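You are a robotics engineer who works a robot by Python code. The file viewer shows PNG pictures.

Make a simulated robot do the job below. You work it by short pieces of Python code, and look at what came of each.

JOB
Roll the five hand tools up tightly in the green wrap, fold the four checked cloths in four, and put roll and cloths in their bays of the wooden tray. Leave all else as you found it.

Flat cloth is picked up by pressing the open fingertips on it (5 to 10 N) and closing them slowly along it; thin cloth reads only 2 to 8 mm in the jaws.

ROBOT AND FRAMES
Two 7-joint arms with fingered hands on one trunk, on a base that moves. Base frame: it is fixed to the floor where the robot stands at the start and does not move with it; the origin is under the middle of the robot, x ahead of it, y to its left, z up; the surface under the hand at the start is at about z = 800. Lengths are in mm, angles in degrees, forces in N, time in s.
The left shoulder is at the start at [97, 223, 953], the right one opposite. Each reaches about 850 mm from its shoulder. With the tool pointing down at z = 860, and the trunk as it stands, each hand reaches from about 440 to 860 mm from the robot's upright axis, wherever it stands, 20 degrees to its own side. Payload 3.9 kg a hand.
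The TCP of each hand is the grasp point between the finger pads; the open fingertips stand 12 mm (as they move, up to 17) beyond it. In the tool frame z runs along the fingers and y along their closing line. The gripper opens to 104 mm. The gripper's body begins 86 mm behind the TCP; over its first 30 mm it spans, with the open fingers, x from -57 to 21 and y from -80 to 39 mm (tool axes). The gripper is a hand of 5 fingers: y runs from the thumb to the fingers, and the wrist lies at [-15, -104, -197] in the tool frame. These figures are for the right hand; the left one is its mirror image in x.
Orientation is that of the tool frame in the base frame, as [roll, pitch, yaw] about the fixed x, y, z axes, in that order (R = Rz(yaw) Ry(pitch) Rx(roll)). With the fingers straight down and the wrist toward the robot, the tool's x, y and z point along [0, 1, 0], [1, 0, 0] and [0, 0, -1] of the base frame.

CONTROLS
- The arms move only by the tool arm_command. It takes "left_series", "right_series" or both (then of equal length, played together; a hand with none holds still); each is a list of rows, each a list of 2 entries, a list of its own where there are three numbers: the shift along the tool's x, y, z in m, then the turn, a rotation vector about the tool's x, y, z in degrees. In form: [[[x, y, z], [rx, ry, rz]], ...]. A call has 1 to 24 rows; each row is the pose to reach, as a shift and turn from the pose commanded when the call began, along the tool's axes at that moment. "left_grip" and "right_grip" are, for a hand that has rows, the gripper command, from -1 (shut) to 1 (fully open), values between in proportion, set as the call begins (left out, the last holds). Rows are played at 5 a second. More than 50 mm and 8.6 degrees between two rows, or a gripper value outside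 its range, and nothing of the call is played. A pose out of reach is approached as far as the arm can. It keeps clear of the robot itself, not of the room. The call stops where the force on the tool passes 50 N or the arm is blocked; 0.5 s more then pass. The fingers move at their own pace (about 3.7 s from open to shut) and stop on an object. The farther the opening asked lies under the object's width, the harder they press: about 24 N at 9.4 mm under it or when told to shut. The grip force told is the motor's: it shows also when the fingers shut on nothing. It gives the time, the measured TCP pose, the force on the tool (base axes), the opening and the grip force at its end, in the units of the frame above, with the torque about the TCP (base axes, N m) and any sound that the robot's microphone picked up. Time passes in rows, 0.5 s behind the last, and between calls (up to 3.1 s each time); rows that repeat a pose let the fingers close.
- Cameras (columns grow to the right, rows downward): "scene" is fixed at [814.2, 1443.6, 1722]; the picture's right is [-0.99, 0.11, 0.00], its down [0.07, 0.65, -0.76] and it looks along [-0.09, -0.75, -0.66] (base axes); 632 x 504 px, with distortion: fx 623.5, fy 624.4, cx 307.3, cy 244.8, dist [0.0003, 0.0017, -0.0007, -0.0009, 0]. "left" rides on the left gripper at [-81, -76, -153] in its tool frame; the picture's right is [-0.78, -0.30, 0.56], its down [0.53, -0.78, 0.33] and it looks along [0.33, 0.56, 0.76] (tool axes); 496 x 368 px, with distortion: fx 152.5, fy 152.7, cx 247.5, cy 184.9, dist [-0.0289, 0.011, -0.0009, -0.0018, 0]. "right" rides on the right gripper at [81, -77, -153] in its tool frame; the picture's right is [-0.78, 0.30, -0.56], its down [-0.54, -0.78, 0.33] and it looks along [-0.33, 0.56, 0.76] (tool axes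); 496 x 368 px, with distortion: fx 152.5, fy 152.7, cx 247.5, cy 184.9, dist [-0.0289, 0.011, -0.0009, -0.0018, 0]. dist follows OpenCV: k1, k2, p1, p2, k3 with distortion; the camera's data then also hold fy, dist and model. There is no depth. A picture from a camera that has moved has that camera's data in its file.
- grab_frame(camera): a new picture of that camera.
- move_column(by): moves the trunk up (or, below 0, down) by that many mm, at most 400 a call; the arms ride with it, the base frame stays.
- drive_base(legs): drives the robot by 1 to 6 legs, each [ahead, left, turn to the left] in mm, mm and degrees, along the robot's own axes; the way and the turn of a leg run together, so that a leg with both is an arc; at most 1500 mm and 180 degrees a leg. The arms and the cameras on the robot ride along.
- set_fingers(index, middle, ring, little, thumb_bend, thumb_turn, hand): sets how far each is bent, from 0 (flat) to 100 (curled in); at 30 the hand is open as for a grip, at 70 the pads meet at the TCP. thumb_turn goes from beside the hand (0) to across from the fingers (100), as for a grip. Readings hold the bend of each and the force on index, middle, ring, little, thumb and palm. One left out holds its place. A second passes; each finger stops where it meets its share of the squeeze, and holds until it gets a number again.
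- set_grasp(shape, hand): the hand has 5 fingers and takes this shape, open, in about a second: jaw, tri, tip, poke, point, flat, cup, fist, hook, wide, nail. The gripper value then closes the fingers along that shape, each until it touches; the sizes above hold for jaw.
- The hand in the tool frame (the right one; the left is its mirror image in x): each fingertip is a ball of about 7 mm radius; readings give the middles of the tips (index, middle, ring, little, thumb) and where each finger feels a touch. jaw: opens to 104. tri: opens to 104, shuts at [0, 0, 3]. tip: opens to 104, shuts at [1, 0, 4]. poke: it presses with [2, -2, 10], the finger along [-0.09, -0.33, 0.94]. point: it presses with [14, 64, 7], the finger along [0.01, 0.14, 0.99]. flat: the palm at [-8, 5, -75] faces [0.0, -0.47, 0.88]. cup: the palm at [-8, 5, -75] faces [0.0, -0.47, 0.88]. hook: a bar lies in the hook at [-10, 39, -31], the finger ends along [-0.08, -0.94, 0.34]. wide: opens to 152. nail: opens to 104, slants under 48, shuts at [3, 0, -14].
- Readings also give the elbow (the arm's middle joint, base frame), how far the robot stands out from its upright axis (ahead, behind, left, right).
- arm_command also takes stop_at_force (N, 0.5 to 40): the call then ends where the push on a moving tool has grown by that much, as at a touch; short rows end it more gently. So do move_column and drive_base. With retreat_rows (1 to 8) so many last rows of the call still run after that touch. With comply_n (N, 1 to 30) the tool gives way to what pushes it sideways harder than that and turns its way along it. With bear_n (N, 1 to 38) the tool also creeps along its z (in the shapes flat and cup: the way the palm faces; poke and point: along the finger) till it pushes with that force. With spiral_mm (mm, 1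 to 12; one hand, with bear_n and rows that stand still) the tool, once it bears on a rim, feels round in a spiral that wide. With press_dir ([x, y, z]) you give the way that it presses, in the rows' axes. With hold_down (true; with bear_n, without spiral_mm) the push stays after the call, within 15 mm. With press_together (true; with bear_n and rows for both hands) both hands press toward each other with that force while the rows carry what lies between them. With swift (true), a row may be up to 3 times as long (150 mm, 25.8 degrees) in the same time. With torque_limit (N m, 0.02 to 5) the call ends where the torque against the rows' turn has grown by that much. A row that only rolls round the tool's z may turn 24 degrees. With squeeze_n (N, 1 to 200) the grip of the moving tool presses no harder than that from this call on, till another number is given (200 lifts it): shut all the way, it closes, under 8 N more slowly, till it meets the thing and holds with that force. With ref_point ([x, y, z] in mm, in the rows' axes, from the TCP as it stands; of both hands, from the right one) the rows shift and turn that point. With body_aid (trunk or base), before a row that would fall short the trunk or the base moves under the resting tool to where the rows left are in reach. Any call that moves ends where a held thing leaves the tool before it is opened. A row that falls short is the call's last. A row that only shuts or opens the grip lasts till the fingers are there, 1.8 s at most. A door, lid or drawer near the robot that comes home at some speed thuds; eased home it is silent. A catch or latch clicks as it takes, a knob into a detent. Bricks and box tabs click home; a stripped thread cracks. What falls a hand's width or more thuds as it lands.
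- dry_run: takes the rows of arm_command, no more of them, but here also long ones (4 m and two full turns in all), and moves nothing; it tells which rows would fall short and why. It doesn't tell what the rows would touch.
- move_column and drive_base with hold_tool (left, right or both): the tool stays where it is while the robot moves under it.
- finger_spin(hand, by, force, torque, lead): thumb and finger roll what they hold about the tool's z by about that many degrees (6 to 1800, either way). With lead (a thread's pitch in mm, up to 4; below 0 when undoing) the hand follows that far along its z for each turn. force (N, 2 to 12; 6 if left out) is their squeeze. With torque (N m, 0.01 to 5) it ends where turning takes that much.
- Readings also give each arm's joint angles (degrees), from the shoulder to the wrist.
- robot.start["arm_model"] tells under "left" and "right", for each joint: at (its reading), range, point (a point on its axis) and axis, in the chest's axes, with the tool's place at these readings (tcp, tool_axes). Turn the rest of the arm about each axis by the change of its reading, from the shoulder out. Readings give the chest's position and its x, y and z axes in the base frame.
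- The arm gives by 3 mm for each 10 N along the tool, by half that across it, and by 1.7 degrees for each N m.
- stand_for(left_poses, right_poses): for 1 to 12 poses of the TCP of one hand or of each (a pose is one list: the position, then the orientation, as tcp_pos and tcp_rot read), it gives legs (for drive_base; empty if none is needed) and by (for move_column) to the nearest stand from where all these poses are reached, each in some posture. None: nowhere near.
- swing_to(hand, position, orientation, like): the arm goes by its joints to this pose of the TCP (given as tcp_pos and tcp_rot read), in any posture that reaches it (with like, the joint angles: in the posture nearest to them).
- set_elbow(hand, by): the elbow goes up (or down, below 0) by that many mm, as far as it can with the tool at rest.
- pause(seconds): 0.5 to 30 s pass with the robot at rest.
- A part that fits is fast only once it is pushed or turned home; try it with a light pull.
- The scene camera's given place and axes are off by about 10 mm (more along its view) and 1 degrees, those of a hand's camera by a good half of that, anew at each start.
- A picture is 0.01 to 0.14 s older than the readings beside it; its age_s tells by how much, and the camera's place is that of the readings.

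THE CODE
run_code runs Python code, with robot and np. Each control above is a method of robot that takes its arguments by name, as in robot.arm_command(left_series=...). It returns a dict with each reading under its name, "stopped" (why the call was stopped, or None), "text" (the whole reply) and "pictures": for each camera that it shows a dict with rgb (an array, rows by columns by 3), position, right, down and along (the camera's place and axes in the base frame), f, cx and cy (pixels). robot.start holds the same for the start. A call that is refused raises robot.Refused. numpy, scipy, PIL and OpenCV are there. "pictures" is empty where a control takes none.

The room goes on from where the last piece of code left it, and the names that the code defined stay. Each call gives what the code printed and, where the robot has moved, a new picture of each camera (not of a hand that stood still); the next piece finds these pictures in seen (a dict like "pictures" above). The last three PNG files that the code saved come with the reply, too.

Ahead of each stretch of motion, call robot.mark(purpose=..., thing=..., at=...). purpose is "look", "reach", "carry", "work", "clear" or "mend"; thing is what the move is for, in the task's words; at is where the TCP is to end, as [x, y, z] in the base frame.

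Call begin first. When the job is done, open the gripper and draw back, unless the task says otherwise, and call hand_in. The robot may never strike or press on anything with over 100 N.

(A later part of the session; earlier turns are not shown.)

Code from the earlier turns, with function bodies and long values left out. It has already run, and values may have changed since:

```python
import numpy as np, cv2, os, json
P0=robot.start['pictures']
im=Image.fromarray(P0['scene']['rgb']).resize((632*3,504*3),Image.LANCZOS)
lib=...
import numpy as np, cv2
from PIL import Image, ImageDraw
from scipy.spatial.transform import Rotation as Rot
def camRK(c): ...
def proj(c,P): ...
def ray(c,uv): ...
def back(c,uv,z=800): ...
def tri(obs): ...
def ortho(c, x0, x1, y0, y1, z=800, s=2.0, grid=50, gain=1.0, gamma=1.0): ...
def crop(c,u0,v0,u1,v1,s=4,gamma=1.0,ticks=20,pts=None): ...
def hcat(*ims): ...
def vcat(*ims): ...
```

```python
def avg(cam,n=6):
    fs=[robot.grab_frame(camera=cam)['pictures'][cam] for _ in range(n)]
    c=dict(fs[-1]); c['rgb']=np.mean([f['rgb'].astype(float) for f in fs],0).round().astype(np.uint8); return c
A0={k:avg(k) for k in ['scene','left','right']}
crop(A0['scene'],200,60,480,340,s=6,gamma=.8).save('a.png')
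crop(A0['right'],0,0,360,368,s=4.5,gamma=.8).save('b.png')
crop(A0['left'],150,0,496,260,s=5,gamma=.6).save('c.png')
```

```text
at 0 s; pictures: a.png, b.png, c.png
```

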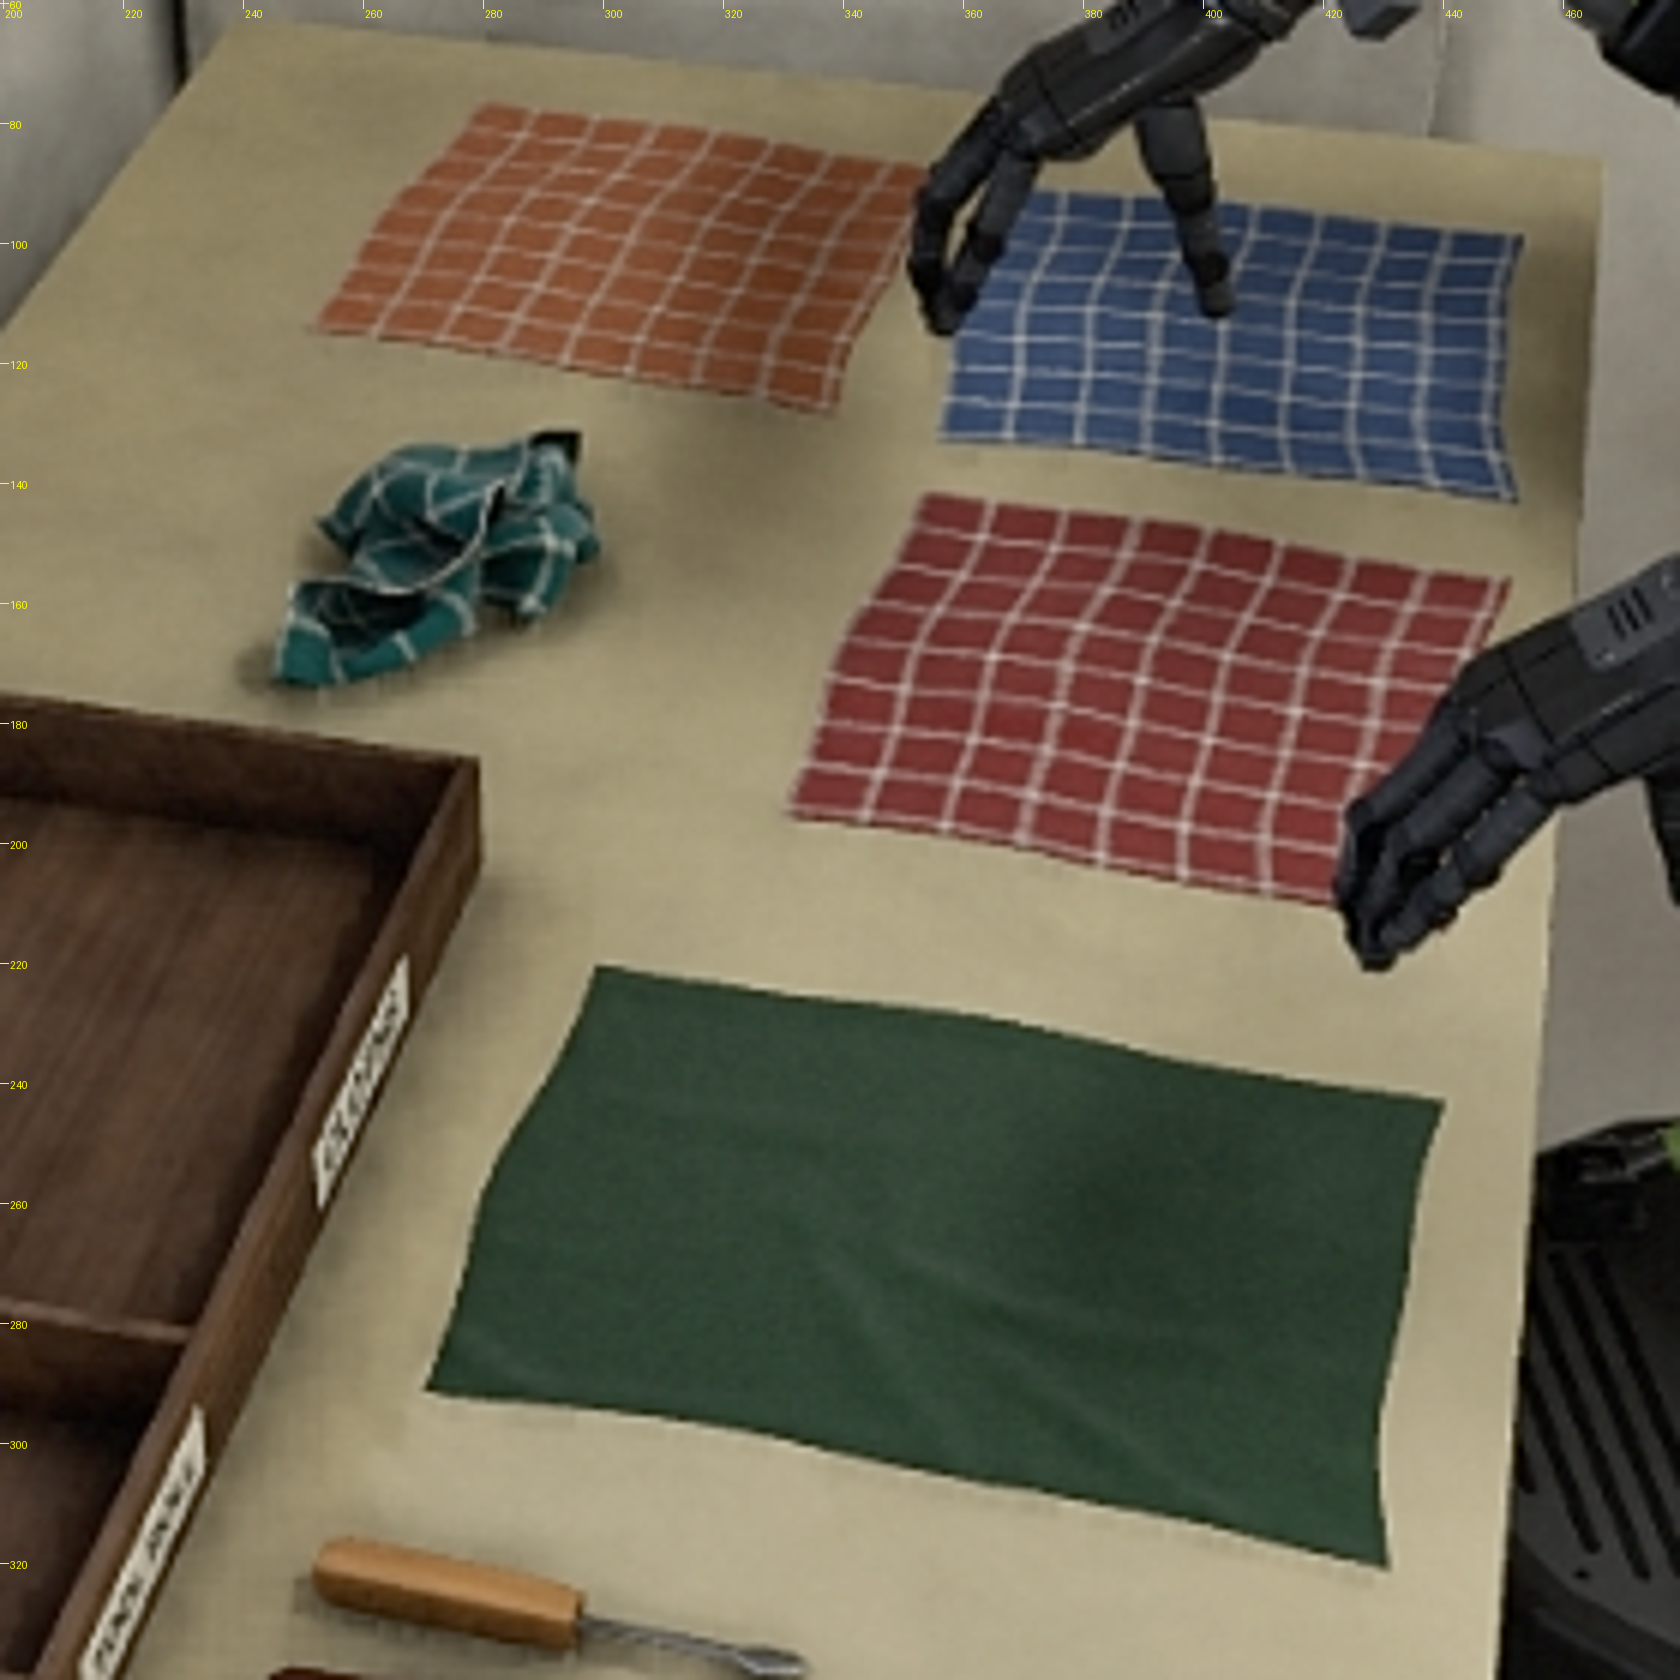

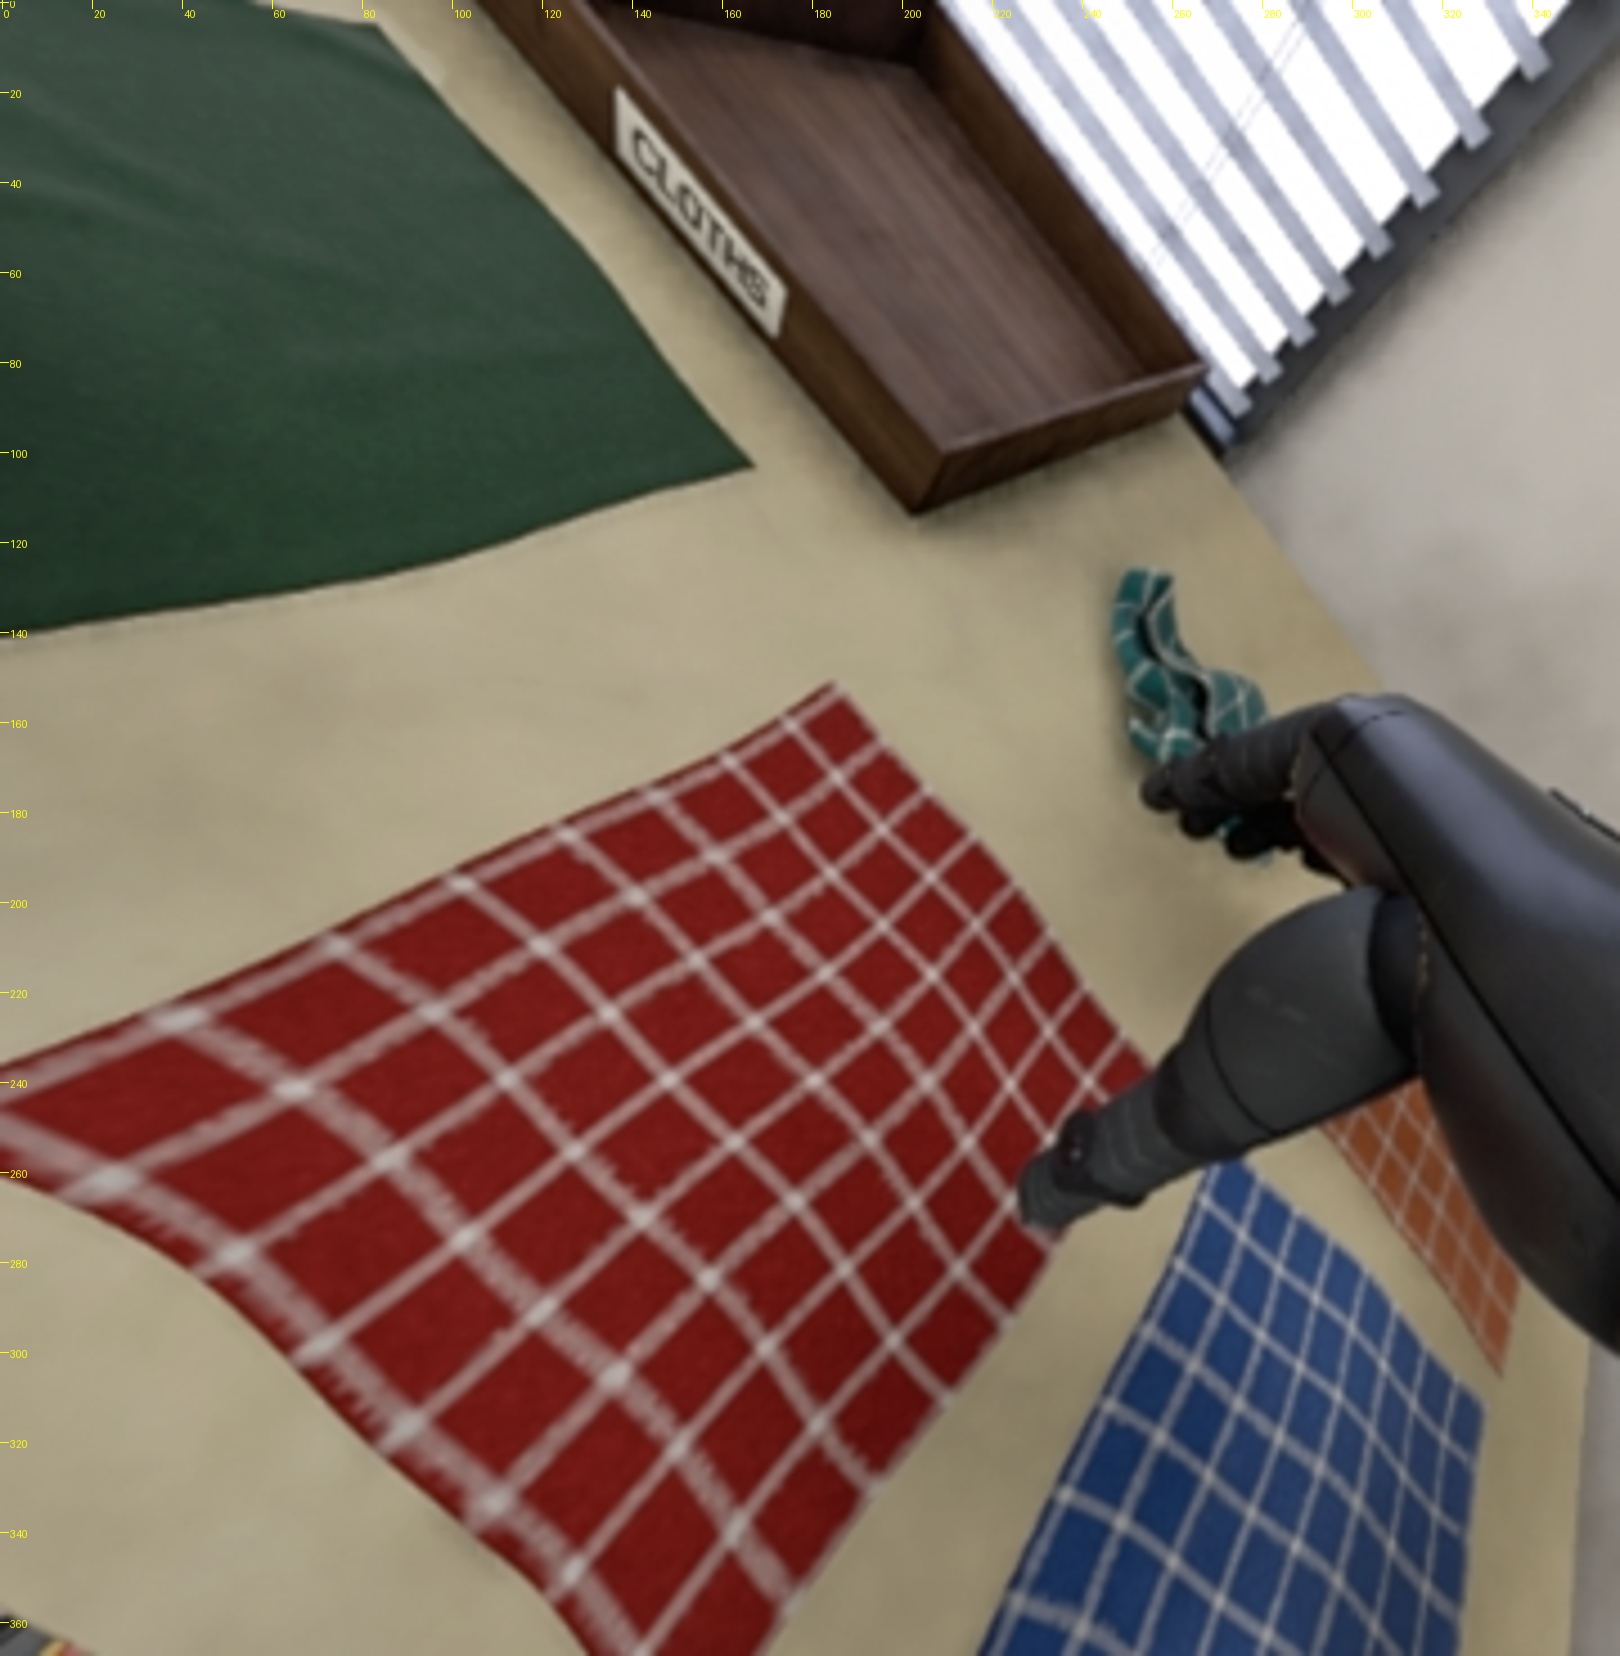

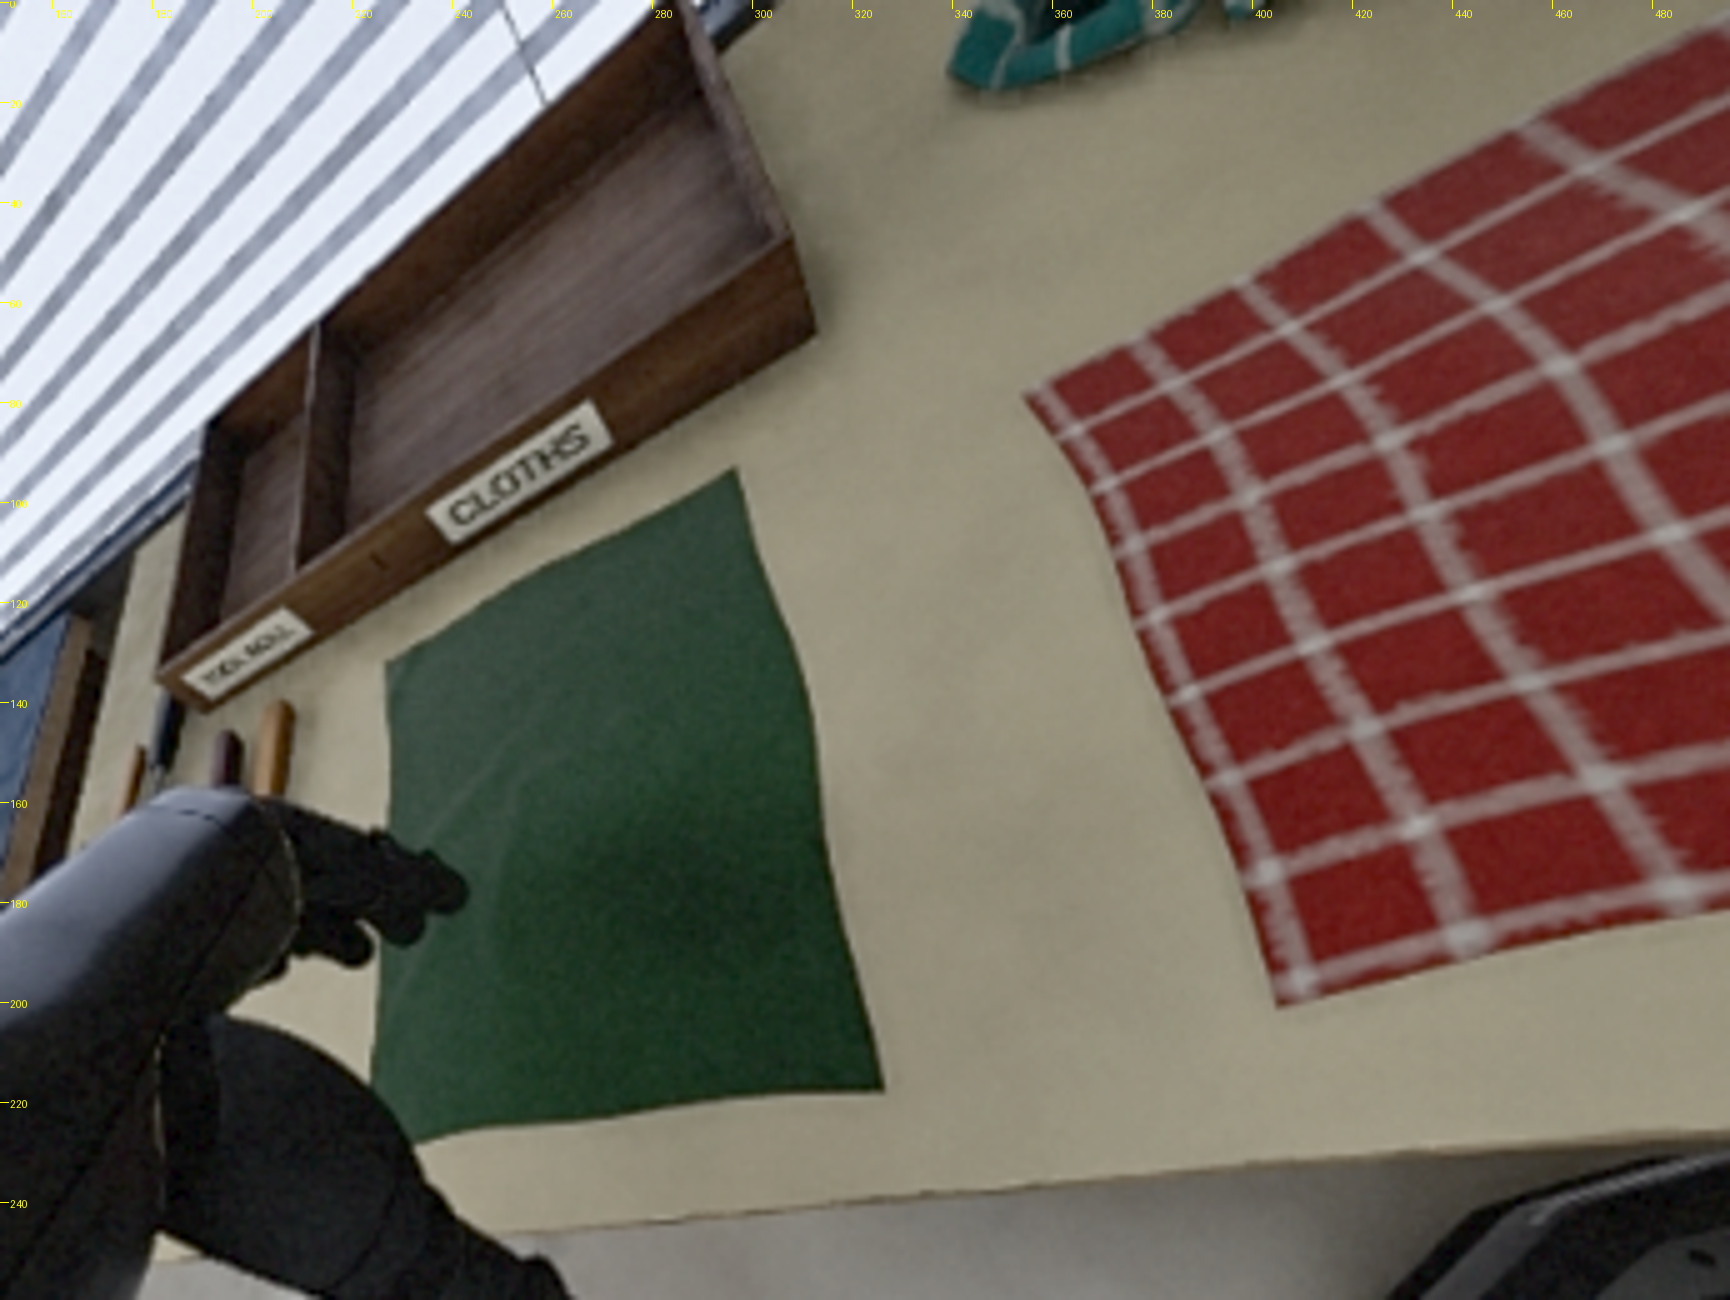

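```python
from scipy.optimize import least_squares
def S_(x,y): return (200+x/6-.5,60+y/6-.5)
def R_(x,y): return (x/4.5-.5,y/4.5-.5)
def L_(x,y): return (150+x/5-.5,y/5-.5)
obs={ # name:(on table?, {cam:uv})
'Wfr':(1,dict(scene=S_(597,965),right=R_(756,466),left=L_(737,465))),
'Wfl':(1,dict(scene=S_(425,1390),right=R_(378,27),left=L_(385,661))),
'Wnr':(1,dict(scene=S_(1445,1101),left=L_(885,1092))),
'Rfl':(1,dict(scene=S_(785,817),right=R_(834,681),left=L_(1022,396))),
'r1':(1,dict(scene=S_(871,812),right=R_(787,720),left=L_(1070,430))),
'r3':(1,dict(scene=S_(1026,838),right=R_(655,795),left=L_(1130,548))),
'r5':(1,dict(scene=S_(1185,872),right=R_(462,883),left=L_(1186,693))),
'r6':(1,dict(scene=S_(1266,886),right=R_(337,945),left=L_(1226,778))),
'Tb':(0,dict(scene=S_(483,866),right=R_(915,516),left=L_(817,335))),
'Tt':(0,dict(scene=S_(478,758),right=R_(941,452),left=L_(793,235))),
'lTR':(0,dict(scene=S_(406,955),right=R_(788,291),left=L_(591,399))),
'lBR':(0,dict(scene=S_(409,1003),right=R_(778,338),left=L_(613,441))),
'lTL':(0,dict(scene=S_(312,1165),right=R_(617,86),left=L_(426,511))),
'lBL':(0,dict(scene=S_(321,1208),right=R_(615,150),left=L_(447,545))),
}
for k,(t,o) in obs.items():
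    X,r=tri([(A0[c],uv) for c,uv in o.items()]); print(k,X,r)
def tipsW(st,h):
    R=Rot.from_euler('xyz',st[h+'_tcp_rot'],degrees=True).as_matrix()
    return np.array(st[h+'_fingertips'])@R.T+np.array(st[h+'_tcp_pos'])
st=robot.start
tp=np.r_[tipsW(st,'left'),tipsW(st,'right')]
hcat(crop(A0['scene'],340,70,500,240,s=6,gamma=.6,pts=tp),vcat(crop(A0['right'],200,150,320,290,s=4,gamma=.6,pts=tp[5:]),crop(A0['left'],180,150,300,290,s=4,gamma=.5,pts=tp[:5]))).save('a.png')
```

```text
Wfr [716.9 262.2 796.4] [array([-7.2, -7.8]), array([-6.4,  2.1]), array([-0. ,  4.3])]
Wfl [801.3 500.8 796.7] [array([-7.6, -6.5]), array([-7. ,  0.6]), array([0.3, 2.6])]
Wnr [393.6 379.1 775.2] [array([-5.8, -2.3]), array([0.4, 7.5])]
Rfl [629.  166.1 794. ] [array([-7.6, -8. ]), array([-7.3,  2.8]), array([-0.7,  6. ])]
r1 [593.9 170.8 796.1] [array([-7.9, -7.7]), array([-7.6,  3.1]), array([-1.2,  6.8])]
r3 [532.2 192.  789.4] [array([-8.5, -6.6]), array([-7.9,  3.9]), array([-1.8,  7.5])]
r5 [469.7 219.7 783.9] [array([-8.5, -5.7]), array([-7.7,  4.9]), array([-3.1,  8.8])]
r6 [436.7 232.1 781. ] [array([-8.1, -5. ]), array([-7.1,  5.5]), array([-3.9,  9.1])]
Tb [756.5 189.  798.5] [array([-6.8, -8.9]), array([-6.7,  2.2]), array([0.1, 4.1])]
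Tt [754.  189.6 852.3] [array([-5.7, -8.7]), array([-6.5,  1.9]), array([0.2, 4.8])]
lTR [792.8 299.8 839.3] [array([-6.9, -8.5]), array([-6.9,  1.7]), array([0.6, 3.6])]
lBR [792.2 299.2 811.7] [array([-6.5, -7.3]), array([-6.3,  1.5]), array([0.6, 2.7])]
lTL [834.7 416.2 836.7] [array([-7.5, -8.4]), array([-6.8,  1.4]), array([0.5, 3.1])]
lBL [832.  416.5 810.9] [array([-6.9, -6.7]), array([-6.7, -0.1]), array([1.1, 2.3])]
at 0 s; pictures: a.png
```

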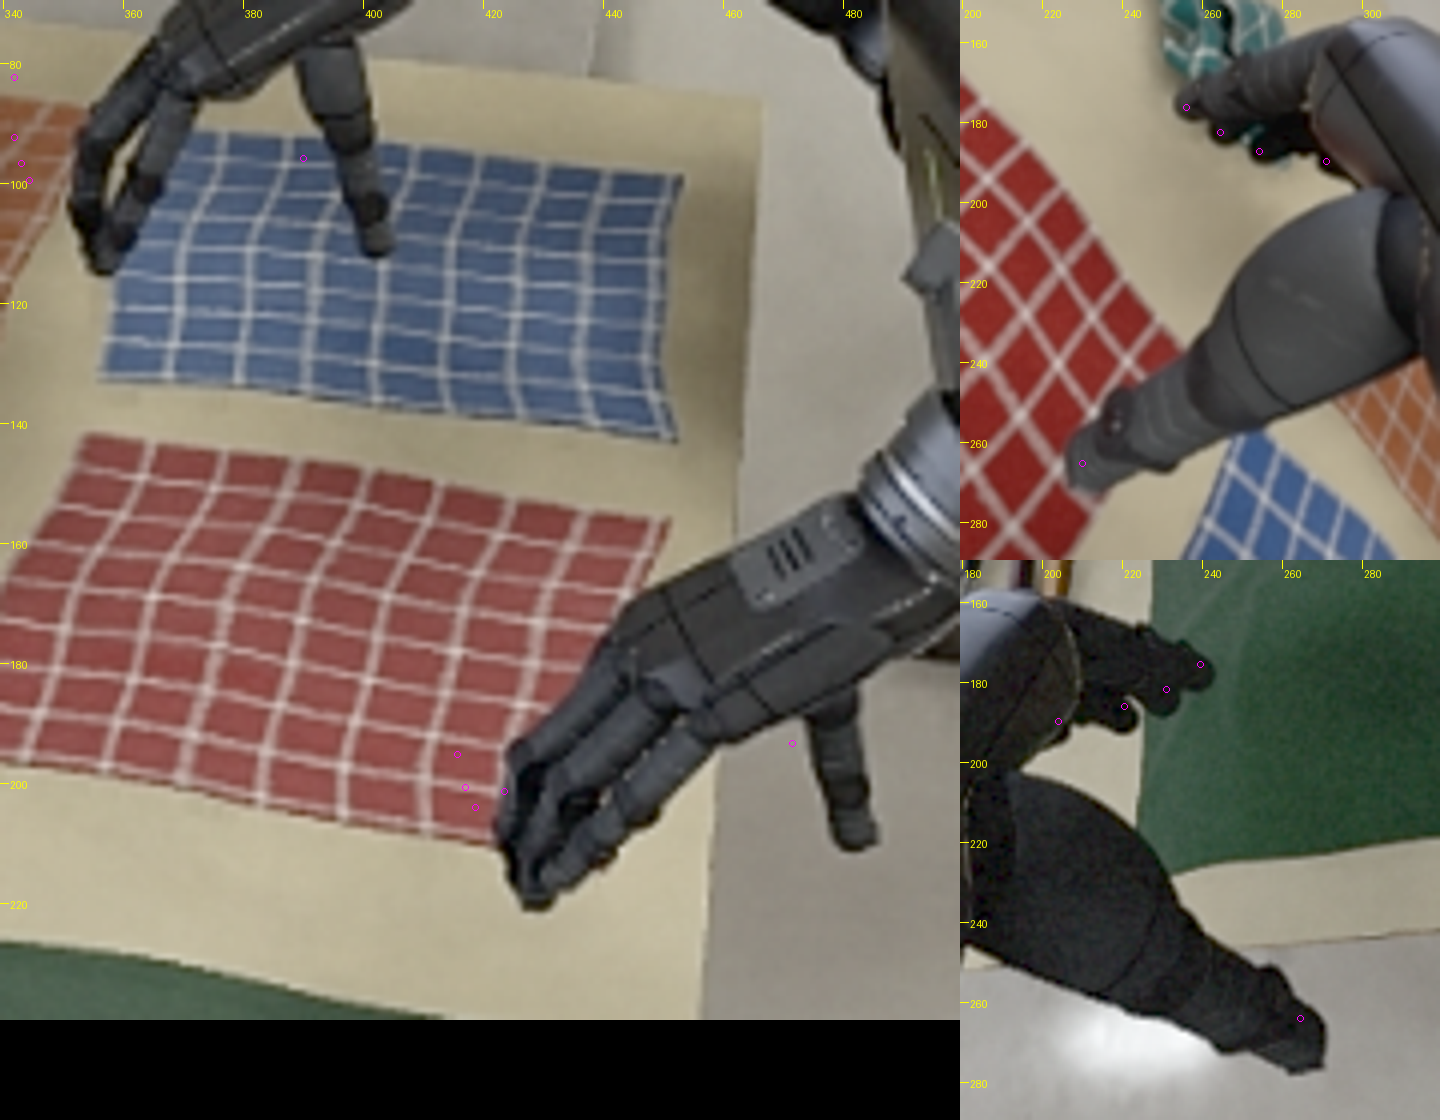

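```python
def poseR(st,h): return Rot.from_euler('xyz',st[h+'_tcp_rot'],degrees=True).as_matrix()
def corr(c,x):
    # x: shift (3) and rotation (3, deg) in the camera's own axes
    R=camRK(c)[0]; d=dict(c)
    d['position']=np.array(c['position'])+R.T@x[:3]
    R2=Rot.from_rotvec(x[3:],degrees=True).as_matrix()@R
    d['right'],d['down'],d['along']=R2
    return d
nomR=np.array([[5.8,58.5,2.8],[-11.2,59,3.9],[-27.7,60,0],[-43.5,57.2,-19.2],[-.3,-59.5,2.3]]); nomL=nomR*[-1,1,1]
tR=nomR@poseR(st,'right').T+st['right_tcp_pos']; tL=nomL@poseR(st,'left').T+st['left_tcp_pos']
def s2(x,y): return (340+x/6-.5,70+y/6-.5)
def r2(x,y): return (200+(x-960)/4-.5,150+y/4-.5)
def l2(x,y): return (180+(x-960)/4-.5,150+(y-560)/4-.5)
known=[('scene',tR[4],s2(376,242)),('scene',tR[0],s2(105,261)),('scene',tL[4],s2(853,834)),('scene',tL[2],s2(537,894)),
('right',tR[0],r2(1189,103)),('right',tR[1],r2(1224,130)),('right',tR[2],r2(1263,149)),('right',tR[4],r2(1085,468)),
('left',tL[0],l2(1198,673)),('left',tL[1],l2(1163,700)),('left',tL[2],l2(1122,717)),('left',tL[4],l2(1299,1047))]
names=list(obs); X0=np.array([tri([(A0[c],uv) for c,uv in obs[k][1].items()])[0] for k in names])
cams=['scene','left','right']
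def resid(p):
    C={c:corr(A0[c],p[6*i:6*i+6]) for i,c in enumerate(cams)}; zt=p[18]; X=p[19:].reshape(-1,3); r=[]
    for k,x in zip(names,X):
        for c,uv in obs[k][1].items(): r+=list((proj(C[c],x)[0]-uv)/.5)
        if obs[k][0]: r.append((x[2]-zt-1.5)/1.)
        if k=='Tb': r.append((x[2]-zt)/1.)
    r.append((X[names.index('Tb')][0]-X[names.index('Tt')][0])/1);r.append((X[names.index('Tb')][1]-X[names.index('Tt')][1])/1)
    for c,x,uv in known: r+=list((proj(C[c],x)[0]-uv)/.8)
    r+=list(p[:6]/[8,8,14,1,1,1]);r+=list(p[6:12]/[4,4,6,.6,.6,.6]);r+=list(p[12:18]/[4,4,6,.6,.6,.6]); r.append((zt-800)/10)
    return np.array(r)
sol=least_squares(resid,np.r_[np.zeros(18),800,X0.ravel()])
np.set_printoptions(precision=2)
print(sol.x[:18].reshape(3,6),sol.x[18],np.sqrt(np.mean(sol.fun**2)),np.abs(sol.fun).max())
print(np.sqrt(np.diag(np.linalg.inv(sol.jac.T@sol.jac)))[:25])
for k,x in zip(names,sol.x[19:].reshape(-1,3)): print(k,x)
CORR={c:sol.x[6*i:6*i+6].copy() for i,c in enumerate(cams)}
def cc(c,name): return corr(c,CORR[name])
ZT=sol.x[18]
np.set_printoptions(precision=1)
B0={k:cc(A0[k],k) for k in A0}
ortho(B0['scene'],150,1250,-750,1050,z=ZT,s=1.0,gamma=.8).save('o1.png')
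```

```text
[[  2.23  -7.71 -14.89  -0.74   1.09   1.01]
 [  0.08  -2.99   4.17  -0.18  -0.23   0.16]
 [  1.09  -0.76   1.64   0.23   0.62   0.01]] 801.4950411689073 0.5434991649566242 1.6351275518726993
[5.64 4.8  6.71 0.2  0.21 0.17 1.03 1.19 1.26 0.24 0.25 0.16 1.17 1.13 1.29 0.24 0.28 0.19 1.46 1.84 1.19 1.6  2.26 1.76 1.69]
Wfr [726.34 255.05 802.8 ]
Wfl [806.86 493.97 802.9 ]
Wnr [405.12 369.   802.87]
Rfl [638.65 158.6  802.39]
r1 [603.39 162.78 804.15]
r3 [540.   185.21 802.98]
r5 [477.22 212.95 802.83]
r6 [444.52 225.49 802.8 ]
Tb [769.6  181.15 801.75]
Tt [769.29 181.29 855.13]
lTR [804.65 293.32 843.13]
lBR [803.37 292.61 816.08]
lTL [844.14 410.78 840.87]
lBL [840.83 409.35 814.96]
at 0 s; pictures: o1.png
```

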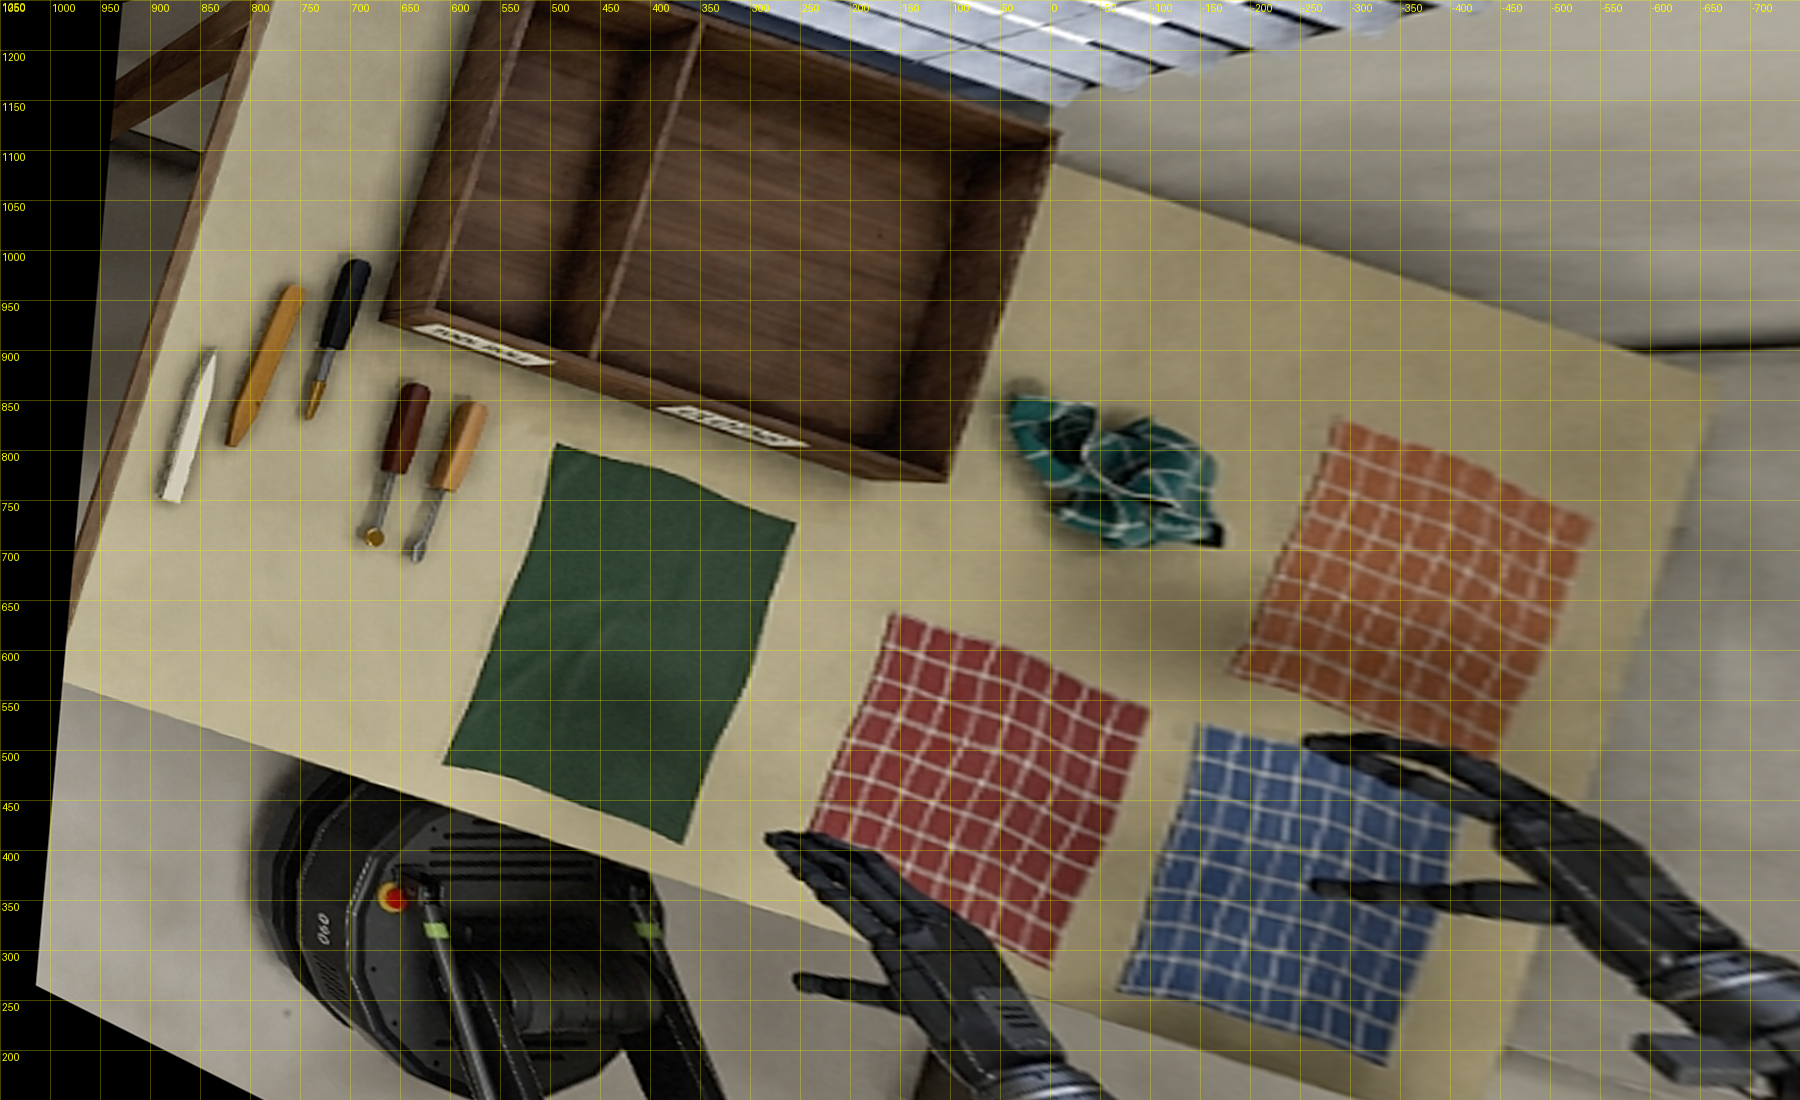

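```python
TH=-18.0
RT=Rot.from_euler('z',TH,degrees=True).as_matrix()   # table -> base
def toB(p): return np.array(p,float)@RT.T
def toT(p): return np.array(p,float)@RT
def camT(c,name):
    d=cc(c,name)
    for k in ['position','right','down','along']: d[k]=toT(d[k])
    return d
T0={k:camT(A0[k],k) for k in A0}
ortho(T0['scene'],180,1100,-450,1200,z=ZT,s=1.1,gamma=.8).save('o1.png')
ortho(T0['scene'],420,780,720,1130,z=ZT+12,s=4,gamma=.8,grid=20).save('o2.png')
crop(A0['scene'],160,300,350,470,s=9,gamma=.8,ticks=10).save('a.png')
```

```text
at 0 s; pictures: o1.png, o2.png, a.png
```

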